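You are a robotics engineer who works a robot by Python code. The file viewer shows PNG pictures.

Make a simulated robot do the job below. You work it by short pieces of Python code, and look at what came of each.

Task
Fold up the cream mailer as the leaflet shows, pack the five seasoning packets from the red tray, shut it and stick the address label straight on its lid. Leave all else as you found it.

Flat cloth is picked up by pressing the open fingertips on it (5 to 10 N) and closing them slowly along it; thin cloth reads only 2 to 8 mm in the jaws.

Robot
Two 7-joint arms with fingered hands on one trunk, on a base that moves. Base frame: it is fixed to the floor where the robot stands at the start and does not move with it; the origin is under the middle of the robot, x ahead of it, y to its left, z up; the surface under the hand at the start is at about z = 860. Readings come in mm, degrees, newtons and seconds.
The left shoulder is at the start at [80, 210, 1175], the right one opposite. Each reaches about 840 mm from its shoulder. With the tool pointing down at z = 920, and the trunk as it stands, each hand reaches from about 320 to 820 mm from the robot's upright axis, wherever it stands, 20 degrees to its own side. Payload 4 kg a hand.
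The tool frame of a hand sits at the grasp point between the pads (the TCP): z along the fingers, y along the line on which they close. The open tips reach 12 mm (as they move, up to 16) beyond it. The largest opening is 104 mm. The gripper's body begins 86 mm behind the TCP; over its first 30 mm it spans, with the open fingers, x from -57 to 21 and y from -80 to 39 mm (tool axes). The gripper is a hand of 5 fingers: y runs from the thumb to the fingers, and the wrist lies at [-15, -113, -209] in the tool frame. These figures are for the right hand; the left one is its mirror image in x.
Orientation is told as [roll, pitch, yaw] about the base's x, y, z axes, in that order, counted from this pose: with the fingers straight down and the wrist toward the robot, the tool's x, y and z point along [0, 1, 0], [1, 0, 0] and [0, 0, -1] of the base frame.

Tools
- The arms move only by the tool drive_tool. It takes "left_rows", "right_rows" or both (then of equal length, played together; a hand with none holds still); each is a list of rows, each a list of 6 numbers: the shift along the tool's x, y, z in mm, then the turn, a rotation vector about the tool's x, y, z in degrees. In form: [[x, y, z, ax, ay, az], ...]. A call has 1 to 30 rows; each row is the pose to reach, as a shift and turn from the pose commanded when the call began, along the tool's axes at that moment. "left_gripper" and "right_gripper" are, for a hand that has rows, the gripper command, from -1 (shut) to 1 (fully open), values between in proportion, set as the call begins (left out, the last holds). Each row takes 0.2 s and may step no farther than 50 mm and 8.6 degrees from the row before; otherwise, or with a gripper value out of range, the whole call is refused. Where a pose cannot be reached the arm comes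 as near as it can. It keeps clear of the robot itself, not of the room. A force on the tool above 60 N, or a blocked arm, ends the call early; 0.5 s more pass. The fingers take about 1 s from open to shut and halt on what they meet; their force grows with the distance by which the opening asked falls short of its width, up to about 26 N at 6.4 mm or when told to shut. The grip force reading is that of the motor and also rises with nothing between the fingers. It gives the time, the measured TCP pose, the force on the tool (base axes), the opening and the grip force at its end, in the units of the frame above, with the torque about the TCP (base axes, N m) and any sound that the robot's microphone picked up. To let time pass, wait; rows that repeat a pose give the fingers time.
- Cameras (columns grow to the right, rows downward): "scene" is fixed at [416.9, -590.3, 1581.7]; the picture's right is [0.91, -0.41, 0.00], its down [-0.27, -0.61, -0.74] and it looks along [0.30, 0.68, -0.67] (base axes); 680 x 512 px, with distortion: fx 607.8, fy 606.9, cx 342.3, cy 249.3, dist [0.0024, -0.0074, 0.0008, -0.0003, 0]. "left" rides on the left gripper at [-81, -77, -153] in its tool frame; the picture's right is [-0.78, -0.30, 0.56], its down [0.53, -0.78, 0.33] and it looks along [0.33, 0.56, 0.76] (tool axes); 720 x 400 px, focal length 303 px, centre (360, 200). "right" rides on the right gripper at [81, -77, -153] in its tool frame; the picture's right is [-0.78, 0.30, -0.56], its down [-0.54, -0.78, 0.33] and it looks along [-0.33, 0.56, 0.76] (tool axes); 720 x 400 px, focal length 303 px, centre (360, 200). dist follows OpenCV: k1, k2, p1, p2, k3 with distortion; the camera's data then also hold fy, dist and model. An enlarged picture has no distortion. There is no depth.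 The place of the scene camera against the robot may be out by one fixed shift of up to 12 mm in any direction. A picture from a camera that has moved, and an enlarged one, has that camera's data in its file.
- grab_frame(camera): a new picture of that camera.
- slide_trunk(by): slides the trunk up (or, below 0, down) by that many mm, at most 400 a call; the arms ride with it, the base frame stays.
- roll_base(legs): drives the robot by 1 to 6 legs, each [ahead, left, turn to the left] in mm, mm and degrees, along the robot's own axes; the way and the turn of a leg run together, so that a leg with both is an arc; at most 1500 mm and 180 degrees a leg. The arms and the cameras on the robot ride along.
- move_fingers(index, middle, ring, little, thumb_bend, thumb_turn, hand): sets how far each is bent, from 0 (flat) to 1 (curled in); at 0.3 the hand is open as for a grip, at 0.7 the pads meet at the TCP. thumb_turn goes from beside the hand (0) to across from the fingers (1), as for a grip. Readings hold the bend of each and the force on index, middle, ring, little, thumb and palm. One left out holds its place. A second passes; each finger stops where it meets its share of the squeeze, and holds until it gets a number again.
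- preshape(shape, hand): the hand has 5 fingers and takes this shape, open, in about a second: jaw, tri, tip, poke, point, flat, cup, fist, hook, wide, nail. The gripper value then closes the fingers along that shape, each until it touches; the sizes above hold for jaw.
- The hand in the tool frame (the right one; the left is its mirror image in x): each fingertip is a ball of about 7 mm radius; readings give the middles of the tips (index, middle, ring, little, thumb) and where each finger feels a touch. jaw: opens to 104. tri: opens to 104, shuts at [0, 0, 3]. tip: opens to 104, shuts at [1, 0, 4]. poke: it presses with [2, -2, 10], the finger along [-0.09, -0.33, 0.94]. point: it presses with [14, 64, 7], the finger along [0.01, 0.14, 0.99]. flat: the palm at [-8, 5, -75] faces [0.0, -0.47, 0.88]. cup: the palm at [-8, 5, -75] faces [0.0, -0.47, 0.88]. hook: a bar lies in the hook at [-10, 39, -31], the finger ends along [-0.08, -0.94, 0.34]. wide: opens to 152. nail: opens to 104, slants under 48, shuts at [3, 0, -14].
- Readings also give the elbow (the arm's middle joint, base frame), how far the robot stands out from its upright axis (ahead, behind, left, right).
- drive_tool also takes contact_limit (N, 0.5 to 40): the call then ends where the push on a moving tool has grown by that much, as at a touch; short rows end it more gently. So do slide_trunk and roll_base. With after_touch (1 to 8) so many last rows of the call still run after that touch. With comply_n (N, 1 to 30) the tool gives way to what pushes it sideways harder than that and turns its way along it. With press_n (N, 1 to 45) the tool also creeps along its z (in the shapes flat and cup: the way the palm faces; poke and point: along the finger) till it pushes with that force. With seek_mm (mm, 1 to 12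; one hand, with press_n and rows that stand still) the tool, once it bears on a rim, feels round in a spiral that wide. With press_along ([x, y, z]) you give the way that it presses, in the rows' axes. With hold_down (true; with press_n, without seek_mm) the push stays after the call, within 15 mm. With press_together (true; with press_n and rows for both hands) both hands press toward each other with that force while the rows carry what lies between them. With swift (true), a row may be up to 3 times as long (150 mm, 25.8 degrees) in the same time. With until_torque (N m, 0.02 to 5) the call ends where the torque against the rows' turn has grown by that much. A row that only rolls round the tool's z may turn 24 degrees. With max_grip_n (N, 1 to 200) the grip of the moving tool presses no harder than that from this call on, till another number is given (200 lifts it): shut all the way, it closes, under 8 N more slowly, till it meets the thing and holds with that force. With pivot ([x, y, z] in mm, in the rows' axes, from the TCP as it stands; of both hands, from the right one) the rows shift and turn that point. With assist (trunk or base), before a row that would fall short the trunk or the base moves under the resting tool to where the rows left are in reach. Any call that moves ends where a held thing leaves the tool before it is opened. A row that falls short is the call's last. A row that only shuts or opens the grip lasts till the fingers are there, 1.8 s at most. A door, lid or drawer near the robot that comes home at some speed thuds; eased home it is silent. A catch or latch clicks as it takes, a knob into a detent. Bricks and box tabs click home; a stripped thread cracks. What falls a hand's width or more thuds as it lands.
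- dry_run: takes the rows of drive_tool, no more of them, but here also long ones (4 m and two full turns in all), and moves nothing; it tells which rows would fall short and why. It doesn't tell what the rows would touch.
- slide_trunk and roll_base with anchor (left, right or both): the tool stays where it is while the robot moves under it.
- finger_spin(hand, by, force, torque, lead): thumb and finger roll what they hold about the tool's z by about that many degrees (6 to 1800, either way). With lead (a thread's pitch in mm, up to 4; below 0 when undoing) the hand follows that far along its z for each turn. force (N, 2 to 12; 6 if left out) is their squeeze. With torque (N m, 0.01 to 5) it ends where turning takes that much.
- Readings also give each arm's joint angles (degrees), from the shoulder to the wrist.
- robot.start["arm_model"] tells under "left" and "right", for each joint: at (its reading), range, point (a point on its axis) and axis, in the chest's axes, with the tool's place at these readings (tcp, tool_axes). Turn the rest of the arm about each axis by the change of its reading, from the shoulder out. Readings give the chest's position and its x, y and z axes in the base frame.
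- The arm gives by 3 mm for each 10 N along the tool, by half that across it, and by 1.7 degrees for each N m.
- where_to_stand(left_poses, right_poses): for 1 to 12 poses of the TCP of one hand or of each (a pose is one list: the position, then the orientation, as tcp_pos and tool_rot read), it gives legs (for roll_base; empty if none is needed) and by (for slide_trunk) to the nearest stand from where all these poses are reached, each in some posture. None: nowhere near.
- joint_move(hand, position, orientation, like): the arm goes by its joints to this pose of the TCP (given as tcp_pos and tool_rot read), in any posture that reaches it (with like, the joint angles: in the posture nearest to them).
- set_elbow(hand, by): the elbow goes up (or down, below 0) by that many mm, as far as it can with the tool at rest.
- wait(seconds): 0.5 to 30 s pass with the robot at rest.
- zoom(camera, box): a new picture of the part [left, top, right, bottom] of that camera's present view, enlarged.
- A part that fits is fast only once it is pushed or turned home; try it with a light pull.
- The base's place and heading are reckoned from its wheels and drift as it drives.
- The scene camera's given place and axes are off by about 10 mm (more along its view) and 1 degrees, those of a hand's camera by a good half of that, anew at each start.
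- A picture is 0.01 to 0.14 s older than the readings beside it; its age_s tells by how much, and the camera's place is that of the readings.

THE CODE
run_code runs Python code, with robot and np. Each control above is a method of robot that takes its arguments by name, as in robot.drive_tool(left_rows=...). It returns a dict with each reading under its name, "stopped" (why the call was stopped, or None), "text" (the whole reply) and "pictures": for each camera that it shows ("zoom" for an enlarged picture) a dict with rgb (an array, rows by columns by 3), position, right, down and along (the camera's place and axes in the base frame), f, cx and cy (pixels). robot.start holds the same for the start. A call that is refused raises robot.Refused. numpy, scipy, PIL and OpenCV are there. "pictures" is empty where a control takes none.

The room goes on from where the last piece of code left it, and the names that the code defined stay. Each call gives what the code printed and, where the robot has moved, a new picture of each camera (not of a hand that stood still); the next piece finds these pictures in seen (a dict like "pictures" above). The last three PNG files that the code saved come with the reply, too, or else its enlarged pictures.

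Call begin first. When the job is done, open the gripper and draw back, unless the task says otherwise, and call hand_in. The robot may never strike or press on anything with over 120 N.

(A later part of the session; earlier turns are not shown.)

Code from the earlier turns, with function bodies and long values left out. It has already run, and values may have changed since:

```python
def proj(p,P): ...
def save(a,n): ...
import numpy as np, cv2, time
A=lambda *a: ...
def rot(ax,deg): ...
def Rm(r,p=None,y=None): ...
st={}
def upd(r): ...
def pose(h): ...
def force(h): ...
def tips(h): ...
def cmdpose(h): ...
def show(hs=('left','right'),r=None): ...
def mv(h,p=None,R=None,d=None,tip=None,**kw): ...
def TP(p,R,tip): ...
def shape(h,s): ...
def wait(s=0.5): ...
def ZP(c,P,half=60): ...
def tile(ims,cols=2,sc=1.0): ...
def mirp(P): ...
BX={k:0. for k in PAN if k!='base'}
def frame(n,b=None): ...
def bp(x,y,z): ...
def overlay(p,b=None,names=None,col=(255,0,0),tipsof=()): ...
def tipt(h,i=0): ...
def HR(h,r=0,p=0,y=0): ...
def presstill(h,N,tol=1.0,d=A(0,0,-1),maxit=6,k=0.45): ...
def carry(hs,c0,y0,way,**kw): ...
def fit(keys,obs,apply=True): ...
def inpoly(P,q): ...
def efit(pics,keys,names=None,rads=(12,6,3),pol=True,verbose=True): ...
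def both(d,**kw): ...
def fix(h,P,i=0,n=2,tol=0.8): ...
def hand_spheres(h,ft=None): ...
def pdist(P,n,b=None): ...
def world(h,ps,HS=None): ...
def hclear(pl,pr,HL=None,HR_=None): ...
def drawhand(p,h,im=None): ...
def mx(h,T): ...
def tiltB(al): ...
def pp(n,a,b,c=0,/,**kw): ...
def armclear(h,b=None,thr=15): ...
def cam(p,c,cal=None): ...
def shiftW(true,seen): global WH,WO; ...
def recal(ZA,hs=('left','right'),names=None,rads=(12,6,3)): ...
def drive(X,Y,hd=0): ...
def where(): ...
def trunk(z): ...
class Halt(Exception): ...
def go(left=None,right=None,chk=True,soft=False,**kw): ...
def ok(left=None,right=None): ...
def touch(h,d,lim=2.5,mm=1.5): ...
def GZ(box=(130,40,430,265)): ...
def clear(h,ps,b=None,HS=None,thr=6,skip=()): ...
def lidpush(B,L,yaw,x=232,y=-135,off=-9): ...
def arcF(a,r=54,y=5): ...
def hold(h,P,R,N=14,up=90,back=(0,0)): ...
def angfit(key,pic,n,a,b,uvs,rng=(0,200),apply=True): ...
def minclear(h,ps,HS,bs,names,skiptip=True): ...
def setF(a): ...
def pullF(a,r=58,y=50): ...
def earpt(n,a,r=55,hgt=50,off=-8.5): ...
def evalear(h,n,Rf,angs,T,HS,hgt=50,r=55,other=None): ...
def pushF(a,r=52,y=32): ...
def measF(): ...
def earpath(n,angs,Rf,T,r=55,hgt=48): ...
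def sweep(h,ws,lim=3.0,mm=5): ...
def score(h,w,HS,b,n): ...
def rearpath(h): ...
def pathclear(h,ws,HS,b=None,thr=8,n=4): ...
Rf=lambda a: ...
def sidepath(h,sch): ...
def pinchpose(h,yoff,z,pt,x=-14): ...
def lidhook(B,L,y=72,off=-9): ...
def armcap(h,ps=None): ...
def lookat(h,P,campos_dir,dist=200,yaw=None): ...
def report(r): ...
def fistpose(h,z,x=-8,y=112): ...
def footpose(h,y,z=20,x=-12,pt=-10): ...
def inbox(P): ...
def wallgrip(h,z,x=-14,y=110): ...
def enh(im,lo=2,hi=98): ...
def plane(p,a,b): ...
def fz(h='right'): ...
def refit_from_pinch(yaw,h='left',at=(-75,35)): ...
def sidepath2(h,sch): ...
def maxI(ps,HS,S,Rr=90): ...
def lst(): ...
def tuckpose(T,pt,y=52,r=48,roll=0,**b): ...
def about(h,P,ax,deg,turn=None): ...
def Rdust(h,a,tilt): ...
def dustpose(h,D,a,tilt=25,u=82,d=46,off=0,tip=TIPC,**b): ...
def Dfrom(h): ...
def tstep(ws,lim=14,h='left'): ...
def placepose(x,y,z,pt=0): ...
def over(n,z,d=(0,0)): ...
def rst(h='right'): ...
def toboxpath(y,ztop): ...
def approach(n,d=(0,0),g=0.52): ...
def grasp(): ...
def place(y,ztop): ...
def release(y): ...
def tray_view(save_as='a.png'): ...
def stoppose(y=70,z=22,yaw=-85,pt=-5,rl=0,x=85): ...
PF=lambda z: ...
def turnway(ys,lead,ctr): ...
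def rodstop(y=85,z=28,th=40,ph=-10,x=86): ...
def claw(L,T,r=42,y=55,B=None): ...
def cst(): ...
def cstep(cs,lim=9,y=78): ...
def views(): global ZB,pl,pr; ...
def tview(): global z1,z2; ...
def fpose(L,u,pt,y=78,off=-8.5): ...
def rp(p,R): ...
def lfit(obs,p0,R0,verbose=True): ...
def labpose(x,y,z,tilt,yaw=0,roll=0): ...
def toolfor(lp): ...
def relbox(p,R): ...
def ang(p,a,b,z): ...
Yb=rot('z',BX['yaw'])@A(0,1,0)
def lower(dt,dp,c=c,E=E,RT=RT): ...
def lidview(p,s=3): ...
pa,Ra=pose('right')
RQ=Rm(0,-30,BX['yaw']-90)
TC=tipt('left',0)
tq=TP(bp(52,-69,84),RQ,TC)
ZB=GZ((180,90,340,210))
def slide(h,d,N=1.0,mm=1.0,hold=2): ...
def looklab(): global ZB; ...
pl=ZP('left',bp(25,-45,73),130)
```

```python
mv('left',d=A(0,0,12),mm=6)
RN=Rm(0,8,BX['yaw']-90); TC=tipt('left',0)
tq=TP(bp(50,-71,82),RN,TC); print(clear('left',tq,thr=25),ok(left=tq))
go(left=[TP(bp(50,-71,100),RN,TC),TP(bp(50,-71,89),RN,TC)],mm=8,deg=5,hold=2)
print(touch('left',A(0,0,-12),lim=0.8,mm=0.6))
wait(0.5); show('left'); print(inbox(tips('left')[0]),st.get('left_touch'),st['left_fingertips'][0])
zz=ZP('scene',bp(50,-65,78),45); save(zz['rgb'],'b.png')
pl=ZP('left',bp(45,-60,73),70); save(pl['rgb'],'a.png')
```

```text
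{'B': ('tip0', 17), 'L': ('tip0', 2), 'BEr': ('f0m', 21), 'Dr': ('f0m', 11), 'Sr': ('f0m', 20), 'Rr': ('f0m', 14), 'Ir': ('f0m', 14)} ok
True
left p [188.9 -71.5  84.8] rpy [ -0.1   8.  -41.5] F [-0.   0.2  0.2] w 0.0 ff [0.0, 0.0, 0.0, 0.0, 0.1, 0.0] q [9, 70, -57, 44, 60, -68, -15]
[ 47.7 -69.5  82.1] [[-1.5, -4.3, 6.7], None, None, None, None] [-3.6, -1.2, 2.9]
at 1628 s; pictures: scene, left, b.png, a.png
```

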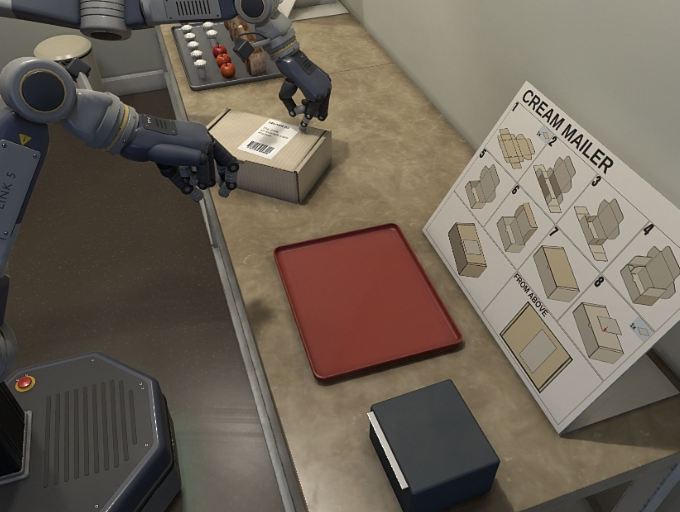

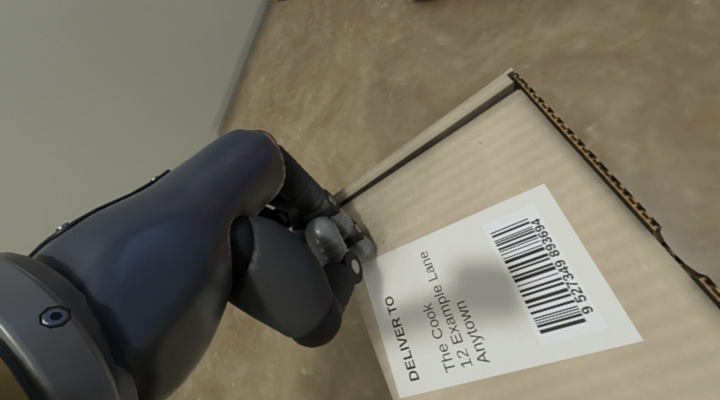

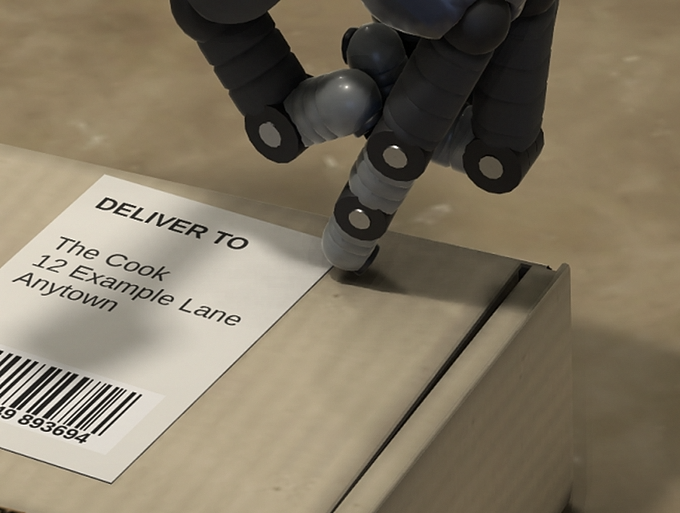

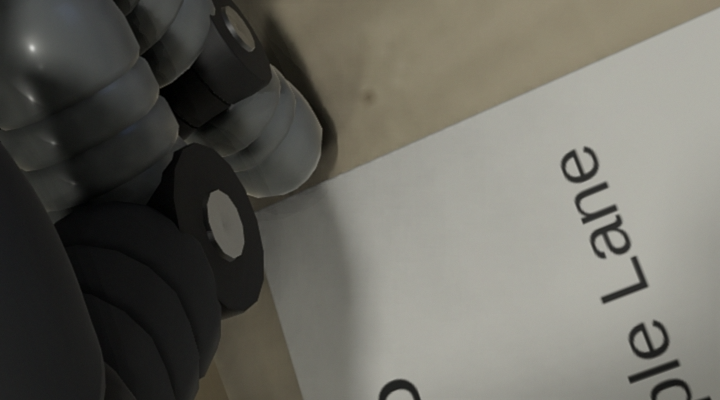

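```python
slide('left',Yb*1,hold=8)
slide('left',Yb*7,mm=0.7)
zz=ZP('scene',bp(50,-65,78),45); save(zz['rgb'],'a.png')
looklab()
```

```text
left p [187.9 -70.6  83.2] rpy [ -0.1   8.  -41.5] F [ 0.3 -1.7  1.5] w 0.0 ff [2.0, 0.1, 0.0, 0.0, 0.0, 0.0] q [9, 70, -57, 44, 60, -68, -15]
[ 49.2 -68.8  80. ] [[-5.6, 2.6, 10.4], None, None, None, None]
left p [181.4 -66.5  84.2] rpy [ -0.1   8.  -41.5] F [0.6 0.3 0.8] w 0.0 ff [1.0, 0.0, 0.1, 0.1, 0.0, 0.1] q [11, 69, -57, 47, 59, -68, -14]
[ 47.4 -60.7  80.9] [[-4.7, 3.5, 11.3], None, None, None, None]
at 1633 s; pictures: scene, left, a.png, b.png, c.png
```

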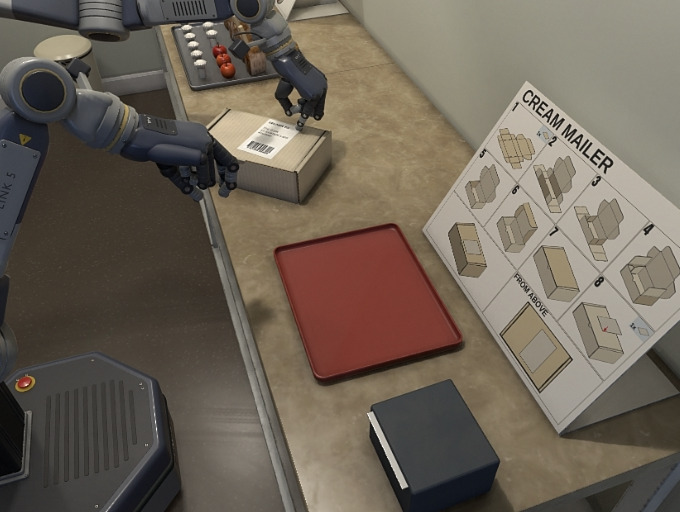

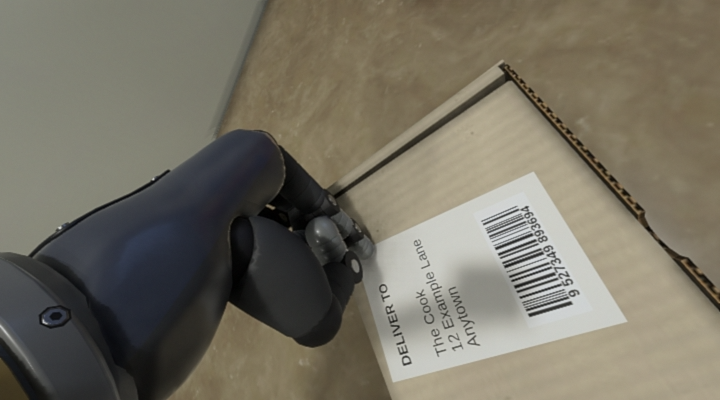

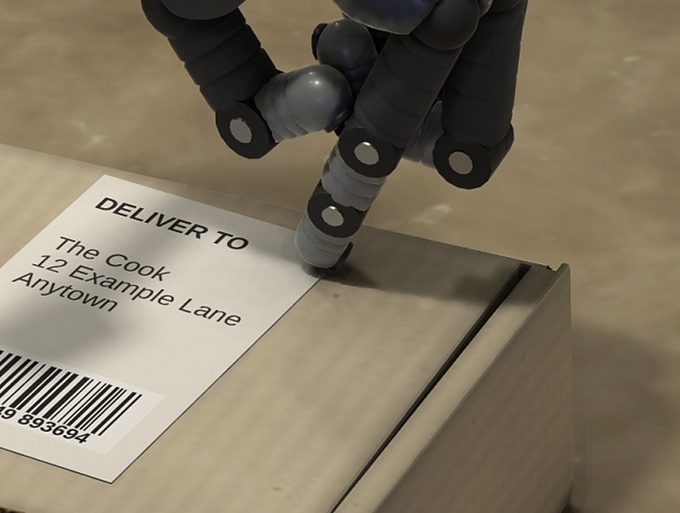

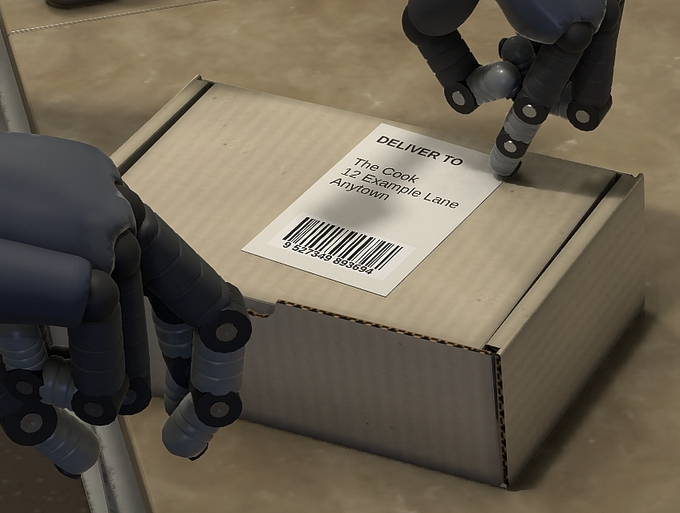

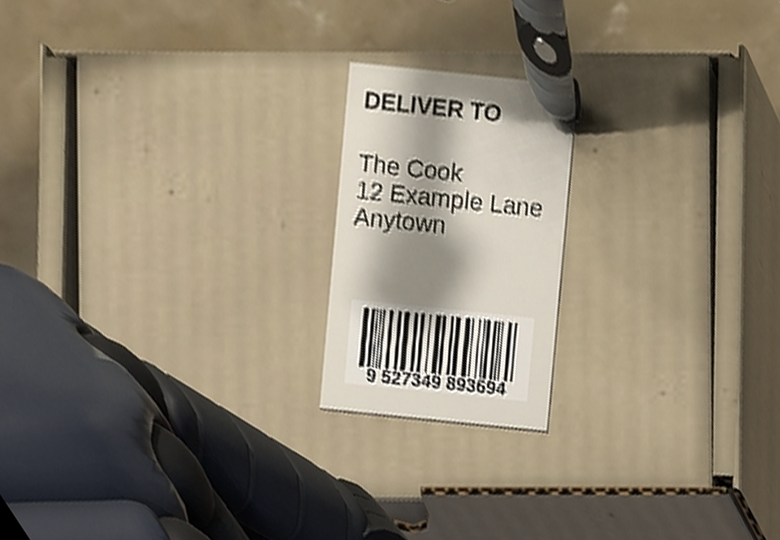

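```python
ims=[]
for k in range(3):
    slide('left',Yb*2.2,mm=0.5,N=1.5)
    pa,Ra=pose('left'); t_=st['left_touch'][0]
    print('  contact',inbox(pa+Ra@A(*t_)) if t_ else None,'Fy',force('left')@Yb)
    zz=ZP('scene',bp(50,-65,78),45); ims.append(zz['rgb'][100:400,60:600])
save(tile(ims,cols=1),'a.png')
looklab()
```

```text
left p [181.4 -63.8  83.6] rpy [ -0.2   8.  -41.4] F [-0.8  0.4  1.8] w 0.0 ff [1.7, 0.0, 0.0, 0.1, 0.1, 0.1] q [11, 68, -57, 47, 59, -68, -14]
[ 49.8 -58.4  81.4] [[-4.9, 3.5, 10.4], None, None, None, None]
  contact [ 47.2 -62.4  72.8] Fy 0.9134125938935885
left p [179.1 -62.5  84.6] rpy [ -0.1   7.9 -41.5] F [0.  0.6 2.1] w 0.0 ff [2.1, 0.0, 0.1, 0.0, 0.0, 0.0] q [12, 68, -57, 48, 59, -69, -14]
[ 49.  -56.1  81.9] [[-4.4, 3.6, 11.0], None, None, None, None]
  contact [ 47.1 -59.8  73.2] Fy 0.36630328172604326
left p [178.3 -61.9  84.8] rpy [ -0.2   7.9 -41.5] F [ 0.5 -0.9  1.7] w 0.0 ff [2.1, 0.0, 0.0, 0.0, 0.0, 0.1] q [12, 68, -57, 49, 59, -69, -14]
[ 49.5 -59.3  80.3] [[-5.0, 6.7, 12.0], None, None, None, None]
  contact [ 46.5 -61.8  72. ] Fy -0.9281204952498617
at 1638 s; pictures: scene, left, a.png, b.png, c.png
```

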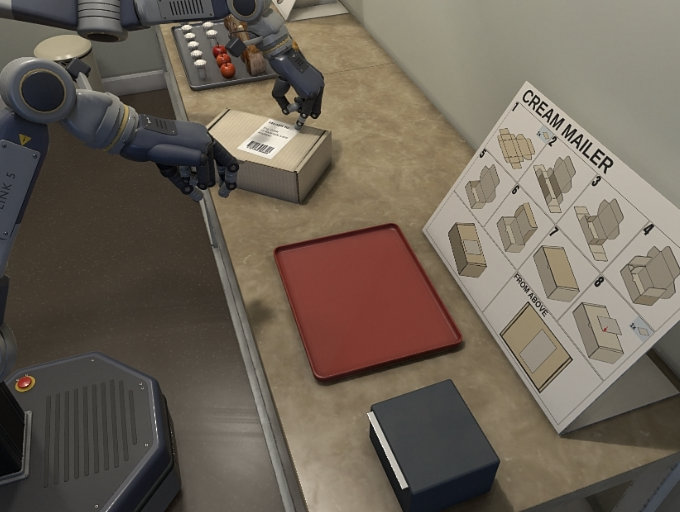

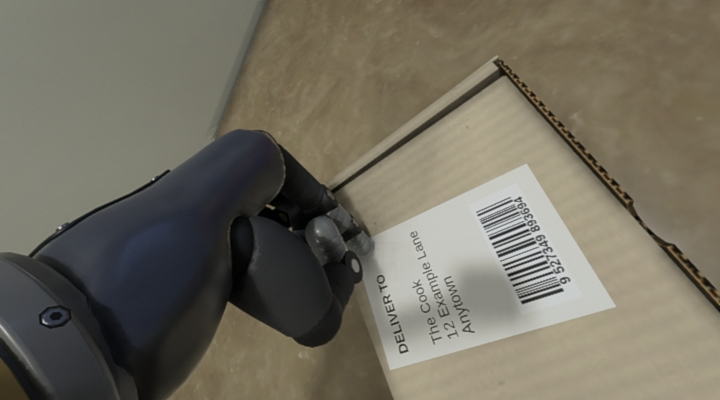

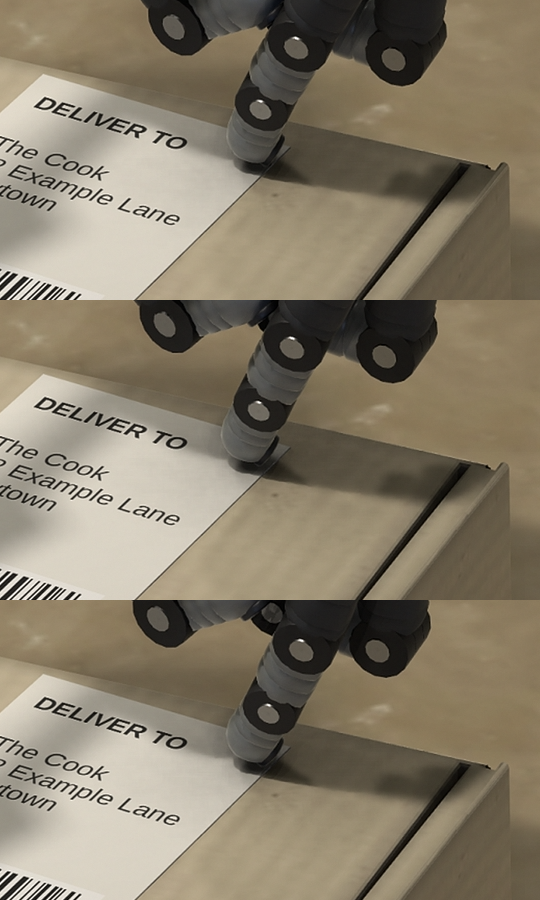

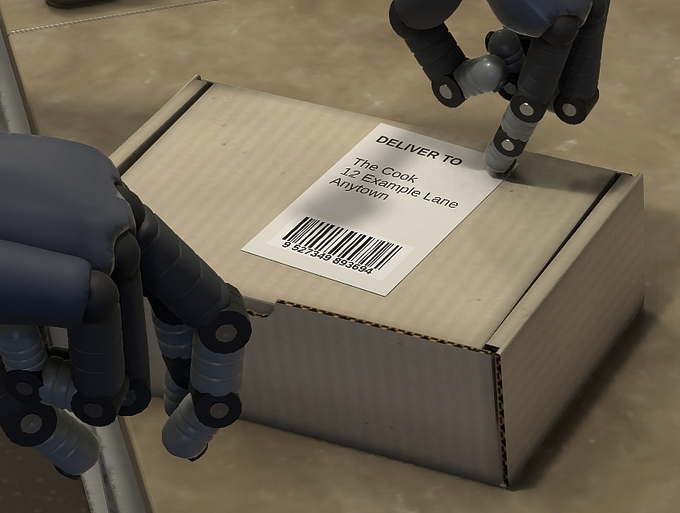

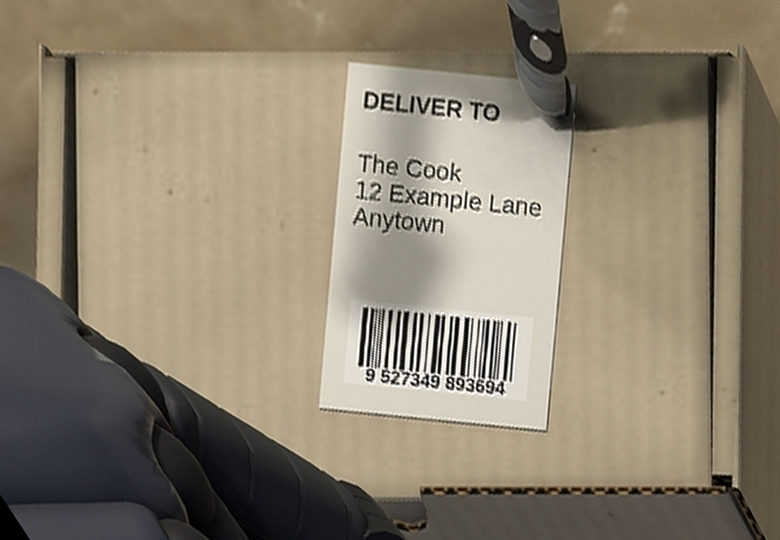

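```python
ims=[]
for k in range(3):
    pa,Ra=cmdpose('left'); go(left=(pose('left')[0]+Yb*1.8+A(0,0,cmdpose('left')[0][2]-pose('left')[0][2]),Ra),mm=0.6,hold=2,soft=True); wait(1.0)
    pa,Ra=pose('left'); t_=st['left_touch'][0]
    print(inbox(pa),st['left_fingertips'][0],'contact',inbox(pa+Ra@A(*t_)) if t_ else None,'Fy',(force('left')@Yb).round(2),'Fz',force('left')[2],st['left_finger forces'][0])
    zz=ZP('scene',bp(50,-65,78),45); ims.append(zz['rgb'][100:400,60:600])
save(tile(ims,cols=1),'a.png')
looklab()
```

```text
[ 50.9 -54.8  84.9] [-2.3, -0.3, 3.1] contact [ 45.9 -59.8  72.1] Fy 0.07 Fz 0.1 0.0
[ 51.5 -52.3  85.1] [-2.3, -0.3, 3.1] contact [ 46.4 -57.3  72.3] Fy -0.13 Fz -0.3 0.0
[ 51.7 -50.1  85.1] [-2.3, -0.3, 3.1] contact [ 46.7 -55.   72.3] Fy 0.56 Fz -0.4 0.0
at 1645 s; pictures: scene, left, a.png, b.png, c.png
```

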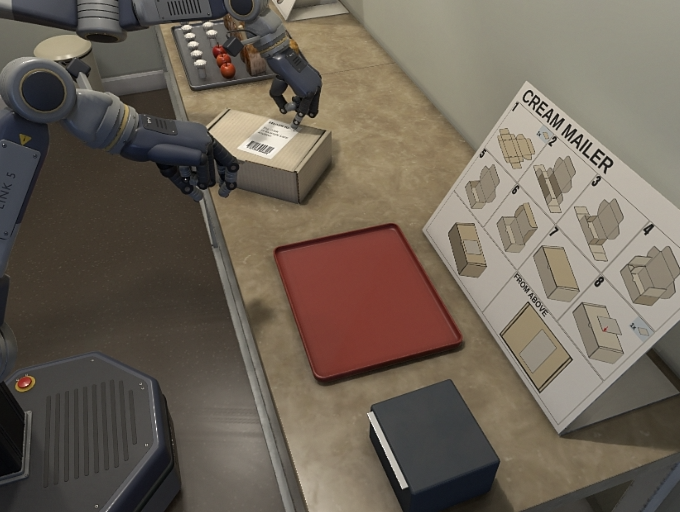

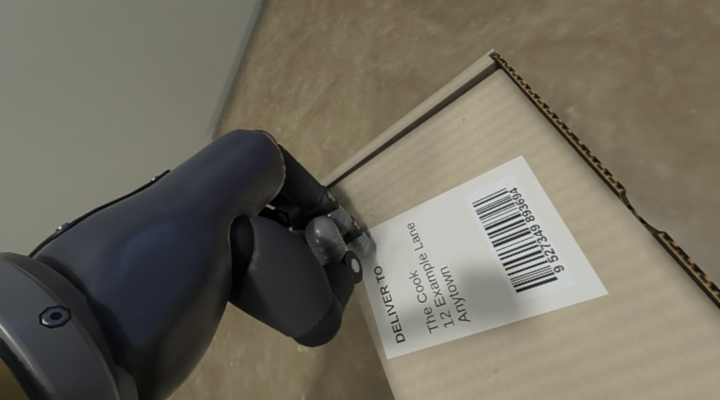

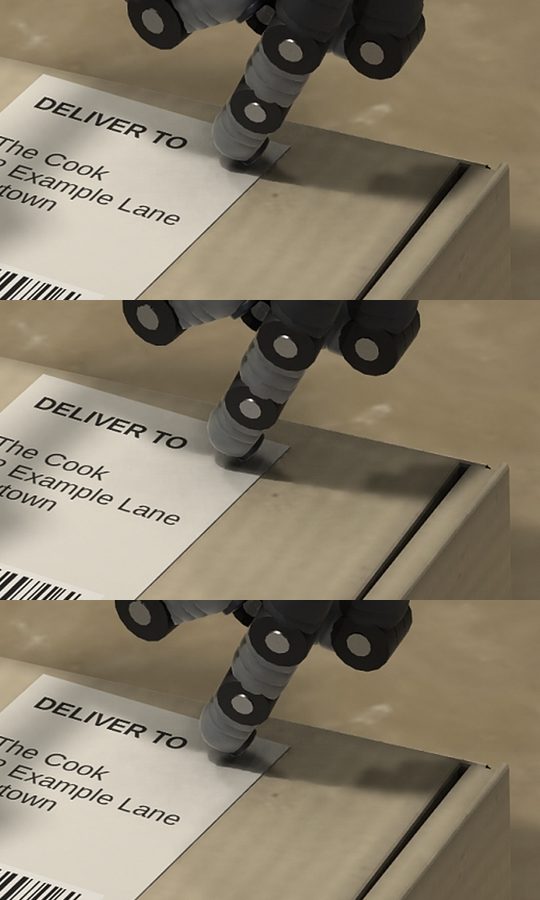

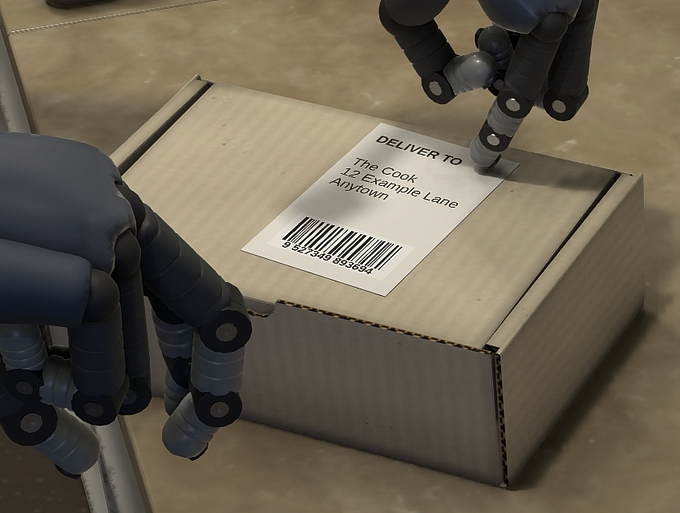

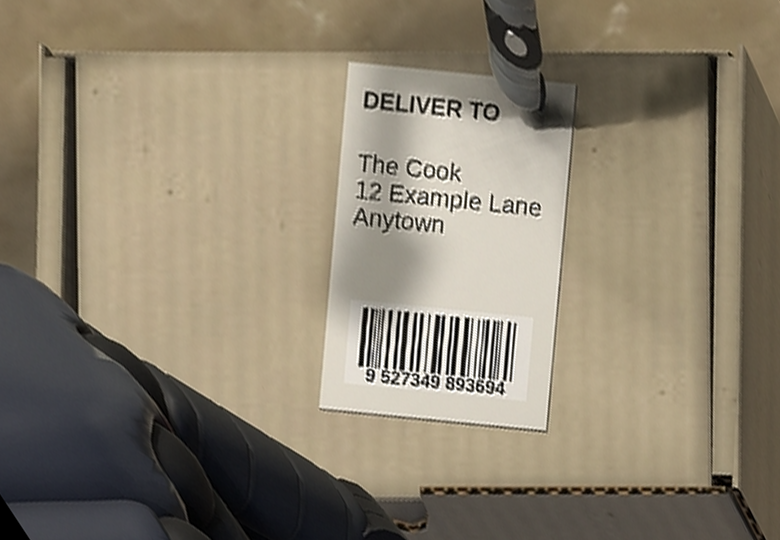

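```python
mv('left',d=A(0,0,8),mm=4)
shape('right','poke')
TR=tipt('right',0); RR=Rm(0,-38,BX['yaw'])
tr_=TP(bp(-48,-86,80),RR,TR); tl_=TP(bp(50,-70,82),RN,TC)
print(hclear(tl_,tr_),clear('right',tr_,thr=20),ok(right=[TP(bp(-70,-95,140),RR,TR),tr_]))
go(right=[TP(bp(-70,-95,140),RR,TR),TP(bp(-48,-86,88),RR,TR)],left=[TP(bp(50,-70,92),RN,TC),TP(bp(50,-70,87),RN,TC)],mm=20,hold=2)
print(touch('right',A(0,0,-14),lim=2,mm=1))
r=upd(robot.drive_tool(right_rows=[[0]*6]*8,press_n=6,hold_down=True,press_along=[float(x) for x in pose('right')[1].T@A(0,0,-1)])); report(r)
show(); print(inbox(tips('right')[0]))
looklab()
```

```text
('palm', 'f0p', 67) {'F': ('f1m', 18), 'L': ('tip0', -1), 'T': ('tip0', 16), 'Dr': ('tip0', 12), 'Sr': ('f2m', 19), 'Rr': ('tip0', 17), 'Ir': ('tip0', 16)} ok
True
left p [186.8 -70.5  90.4] rpy [  0.1   8.1 -41.1] F [-0.   1.3  0.3] w 0.0 ff [0.1, 0.0, 0.0, 0.1, 0.0, 0.0] q [9, 70, -56, 44, 59, -68, -14]
right p [ 131.6 -162.5   77.1] rpy [  0.1 -38.3  48.4] F [0.4 0.7 5.2] w 0.2 ff [5.7, 0.0, 0.1, 0.0, 0.0, 0.0] q [39, 38, -65, 75, 90, -32, -58]
[-52.6 -86.8  74.7]
at 1657 s; pictures: scene, right, left, b.png, c.png
```

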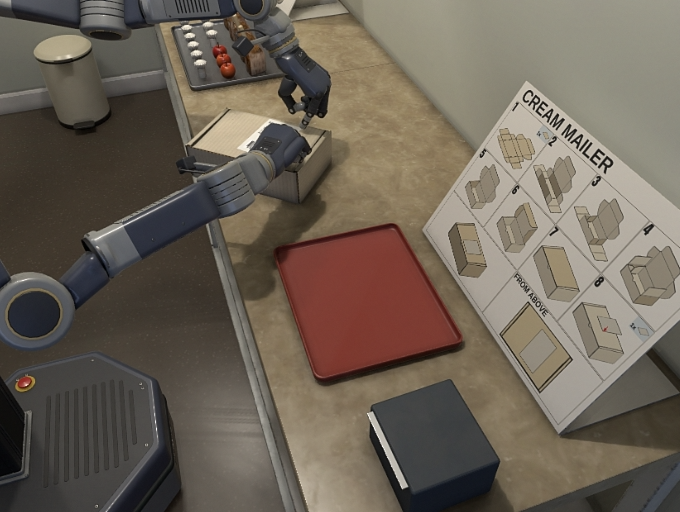

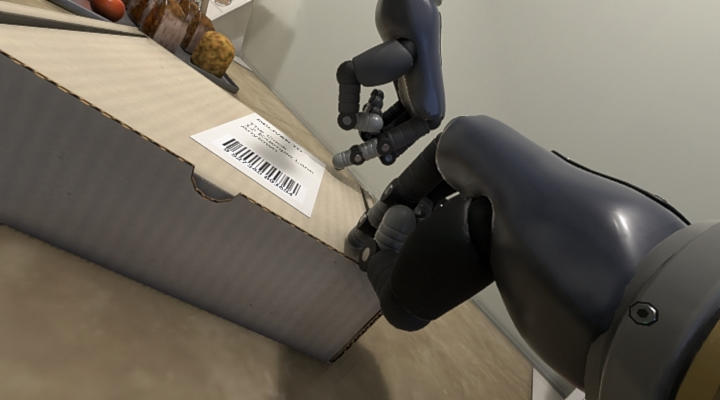

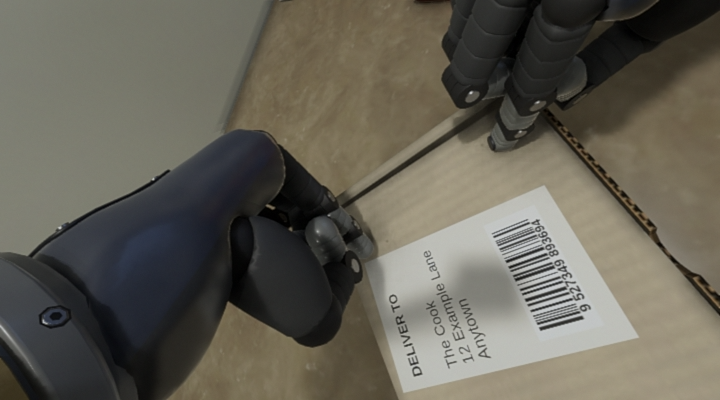

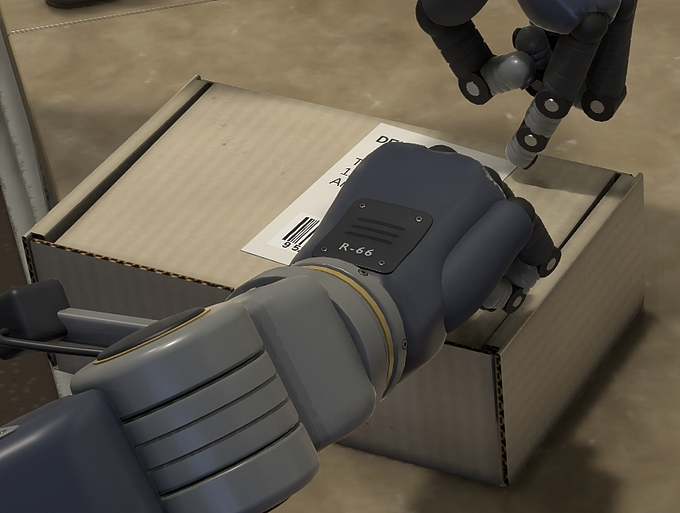

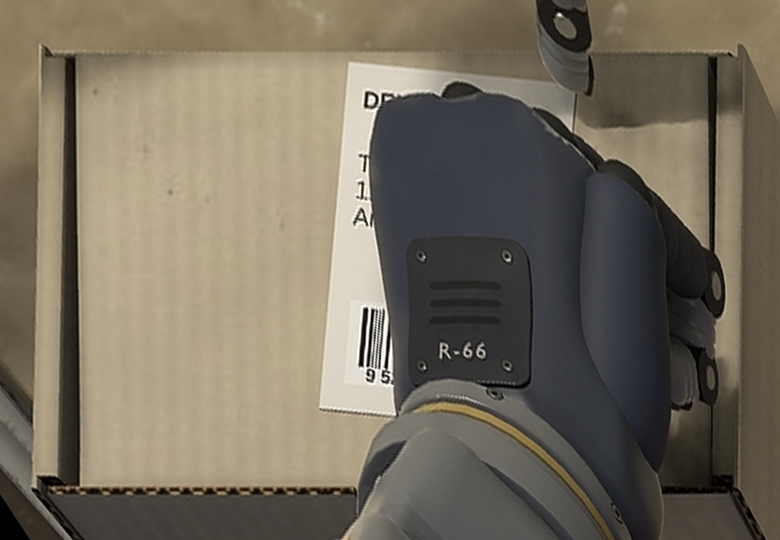

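```python
import io,contextlib
print(touch('left',A(0,0,-12),lim=1.5,mm=0.8))
ims=[]
for k in range(9):
    with contextlib.redirect_stdout(io.StringIO()): slide('left',Yb*(0.5 if k==0 else 2.0),mm=0.5,N=4,hold=4)
    pa,Ra=pose('left'); t_=st['left_touch'][0]; fy=force('left')@Yb
    print(inbox(pa),'contact',inbox(pa+Ra@A(*t_)) if t_ else None,'Fy',fy.round(2),'Fz',force('left')[2],'R',force('right'))
    if k in(3,5,8): ims.append(ZP('right',bp(30,-50,76),90)['rgb'])
    if fy<-5.5: break
save(tile(ims,cols=1),'a.png')
looklab()
```

```text
True
[ 51.  -69.1  85.5] contact [ 45.5 -70.   74.3] Fy -0.04 Fz 4.7 R [-1.9 -1.2  6.2]
[ 52.  -65.4  80.2] contact [ 45.  -59.5  73.4] Fy 0.9 Fz 3.7 R [-0.5 -0.1  6. ]
[ 52.  -65.1  81.3] contact [ 45.4 -57.5  73.8] Fy 0.07 Fz 1.1 R [-1.1 -0.9  5.6]
[ 50.7 -61.8  79.2] contact [ 43.9 -53.9  72. ] Fy -0.99 Fz 5.0 R [-1.  -0.5  5.2]
[ 50.8 -59.8  81.2] contact [ 44.7 -52.8  74. ] Fy -0.89 Fz 4.4 R [-0.6 -0.1  6.3]
[ 52.4 -59.1  78.4] contact [ 45.5 -49.9  72.2] Fy 0.91 Fz 1.3 R [-1.4 -0.7  5.9]
[ 51.  -55.3  78.9] contact [ 44.1 -45.8  74.3] Fy 1.67 Fz 3.0 R [-1.  -0.8  6.7]
[ 50.9 -55.2  79.4] contact [ 44.5 -46.4  73.6] Fy 0.47 Fz 3.6 R [-1.1 -1.2  6.1]
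[ 50.3 -53.   81.1] contact [ 43.6 -45.   73.7] Fy -0.79 Fz 4.5 R [-0.6  0.3  6. ]
at 1678 s; pictures: scene, left, a.png, b.png, c.png
```

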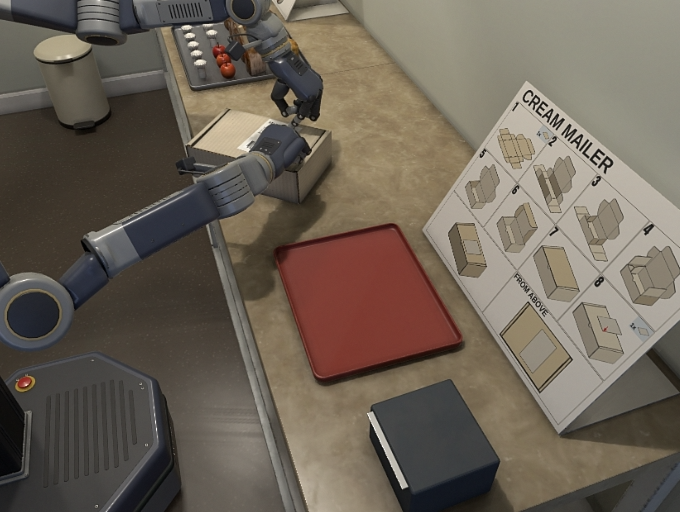

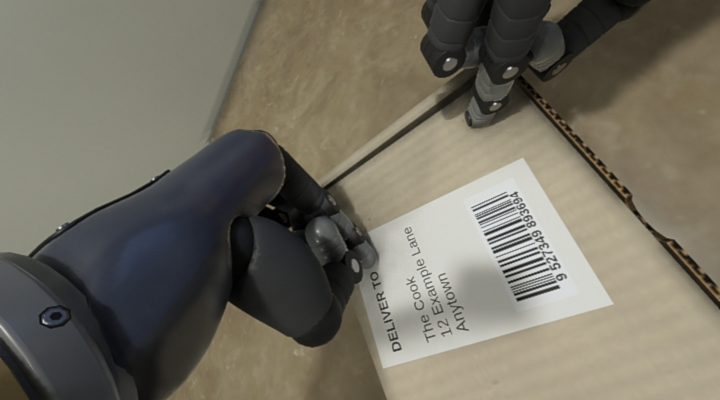

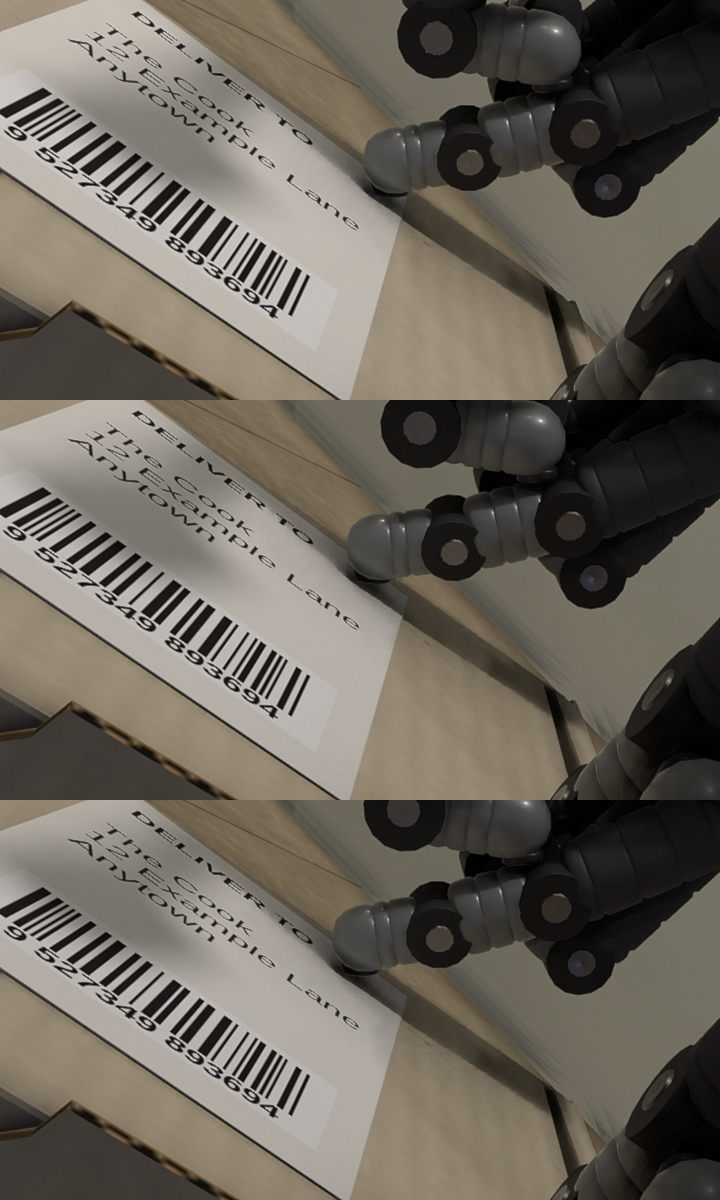

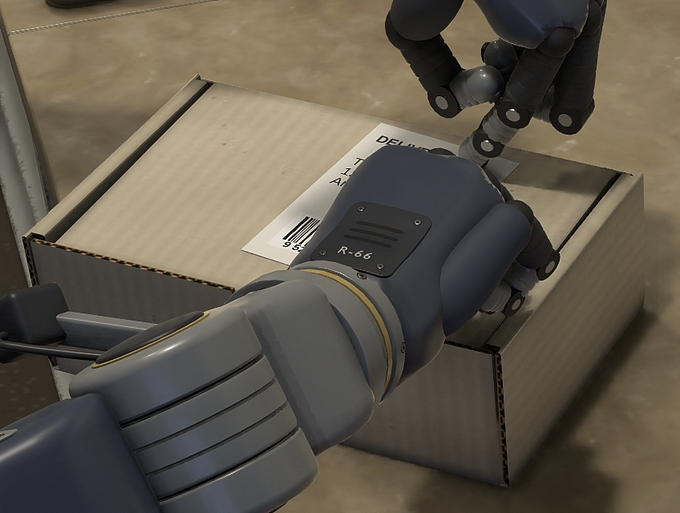

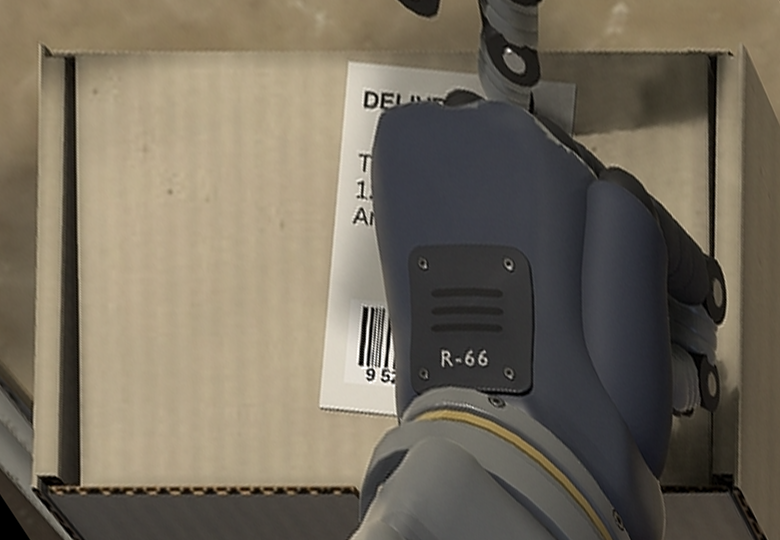

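```python
mv('left',d=A(0,0,12),mm=4)
shape('left','poke'); TC=tipt('left',0); print(TC)
RN2=Rm(0,2,BX['yaw']-90)
go(left=[TP(bp(48,-69,92),RN2,TC),TP(bp(48,-68,85),RN2,TC)],mm=6,hold=2)
print(touch('left',A(0,0,-8),lim=1.2,mm=0.5))
ims=[]
def rep():
    pa,Ra=pose('left'); t_=st['left_touch'][0]; fy=force('left')@Yb
    print(inbox(pa),st['left_fingertips'][0],'contact',inbox(pa+Ra@A(*t_)) if t_ else None,'Fy',fy.round(2),'Fz',force('left')[2],st['left_finger forces'][0]); return fy
rep()
for k in range(3):
    with contextlib.redirect_stdout(io.StringIO()): slide('left',Yb*2.0,mm=0.5,N=1.5,hold=4)
    rep(); ims.append(ZP('right',bp(45,-60,76),60)['rgb'])
save(tile(ims,cols=1),'a.png')
```

```text
[-2.9 -0.7  2.9]
True
[ 48.6 -69.7  82.9] [-2.0, 0.2, 2.3] contact [ 41.9 -62.6  74.8] Fy -0.54 Fz 0.3 0.0
[ 49.9 -66.3  83.8] [-2.0, 0.2, 2.3] contact [ 44.5 -69.9  72.3] Fy 0.42 Fz 2.7 2.9
[ 49.7 -64.   84.9] [-2.2, 0.6, 3.2] contact [ 44.3 -67.6  73.4] Fy 0.55 Fz -0.1 0.1
[ 50.6 -63.4  84.4] [-1.7, -0.2, 3.5] contact [ 46.1 -67.   72. ] Fy 0.62 Fz 2.2 2.5
at 1690 s; pictures: scene, left, a.png
```

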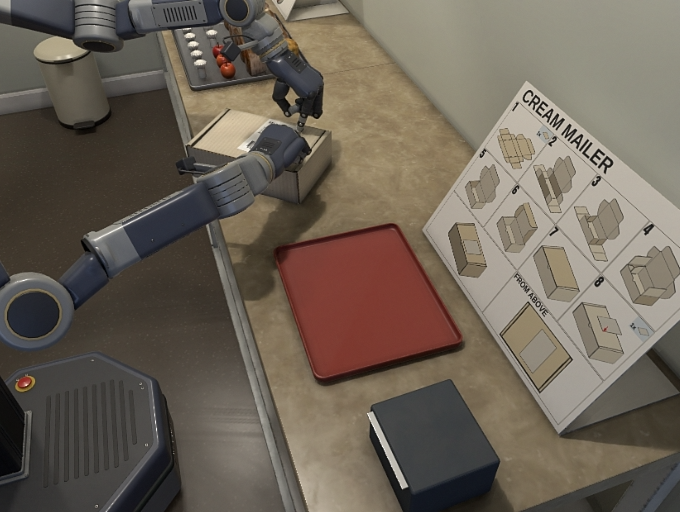

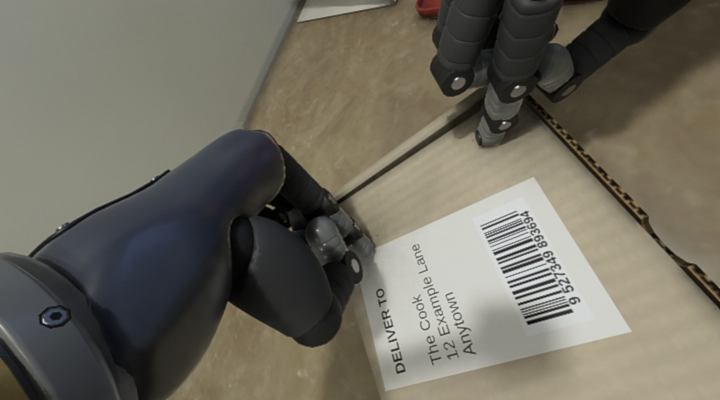

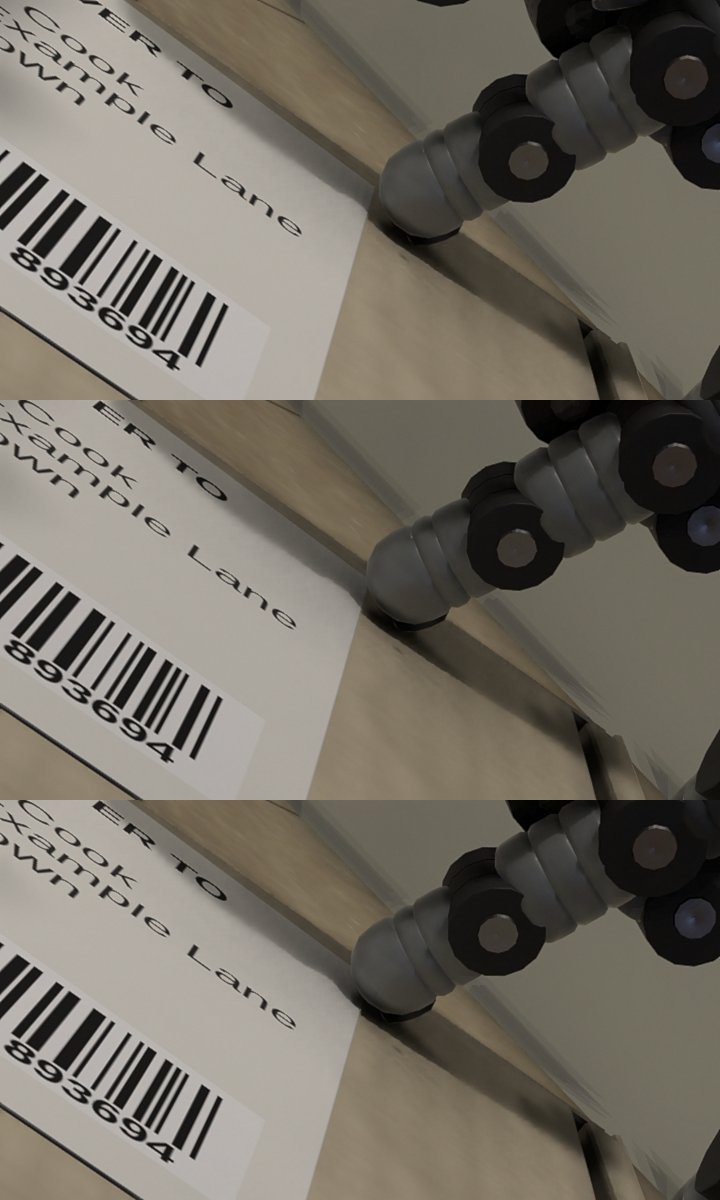

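```python
ims=[]
for k in range(8):
    with contextlib.redirect_stdout(io.StringIO()): slide('left',Yb*1.3,mm=0.45,N=2.5 if k<2 else 3.5,hold=3)
    fy=rep()
    if k in(2,4,7): ims.append(ZP('right',bp(45,-60,76),60)['rgb'])
    if fy<-5.5: break
save(tile(ims,cols=1),'a.png'); looklab()
```

```text
[ 50.2 -61.7  84.3] [-1.6, 2.2, 2.9] contact [ 45.1 -66.3  73. ] Fy -1.19 Fz 2.1 2.2
[ 50.6 -60.9  84.1] [-2.4, 0.0, 3.1] contact [ 47.6 -63.1  73.3] Fy 0.08 Fz 3.5 3.4
[ 49.  -59.5  84.1] [-2.4, 0.8, 3.4] contact [ 45.  -63.1  72.9] Fy -0.22 Fz 2.7 3.1
[ 50.5 -58.3  85.8] [-1.8, 2.5, 3.7] contact [ 46.6 -63.   75.4] Fy 0.96 Fz 4.6 4.7
[ 49.5 -55.6  82.5] [-2.5, -4.0, 1.1] contact [ 42.8 -53.2  73.4] Fy -0.08 Fz -0.6 0.4
[ 49.4 -54.9  82.7] [-3.4, -1.9, 2.5] contact [ 44.5 -55.8  72.4] Fy 1.29 Fz 4.2 3.6
[ 49.6 -54.1  86.4] [-2.7, 2.9, 3.5] contact [ 43.7 -61.1  74.2] Fy -0.16 Fz 3.8 3.9
[ 49.4 -52.1  84.8] [-3.5, -3.0, 1.9] contact [ 43.4 -59.   72.5] Fy -0.13 Fz -0.1 0.1
at 1702 s; pictures: scene, left, a.png, b.png, c.png
```

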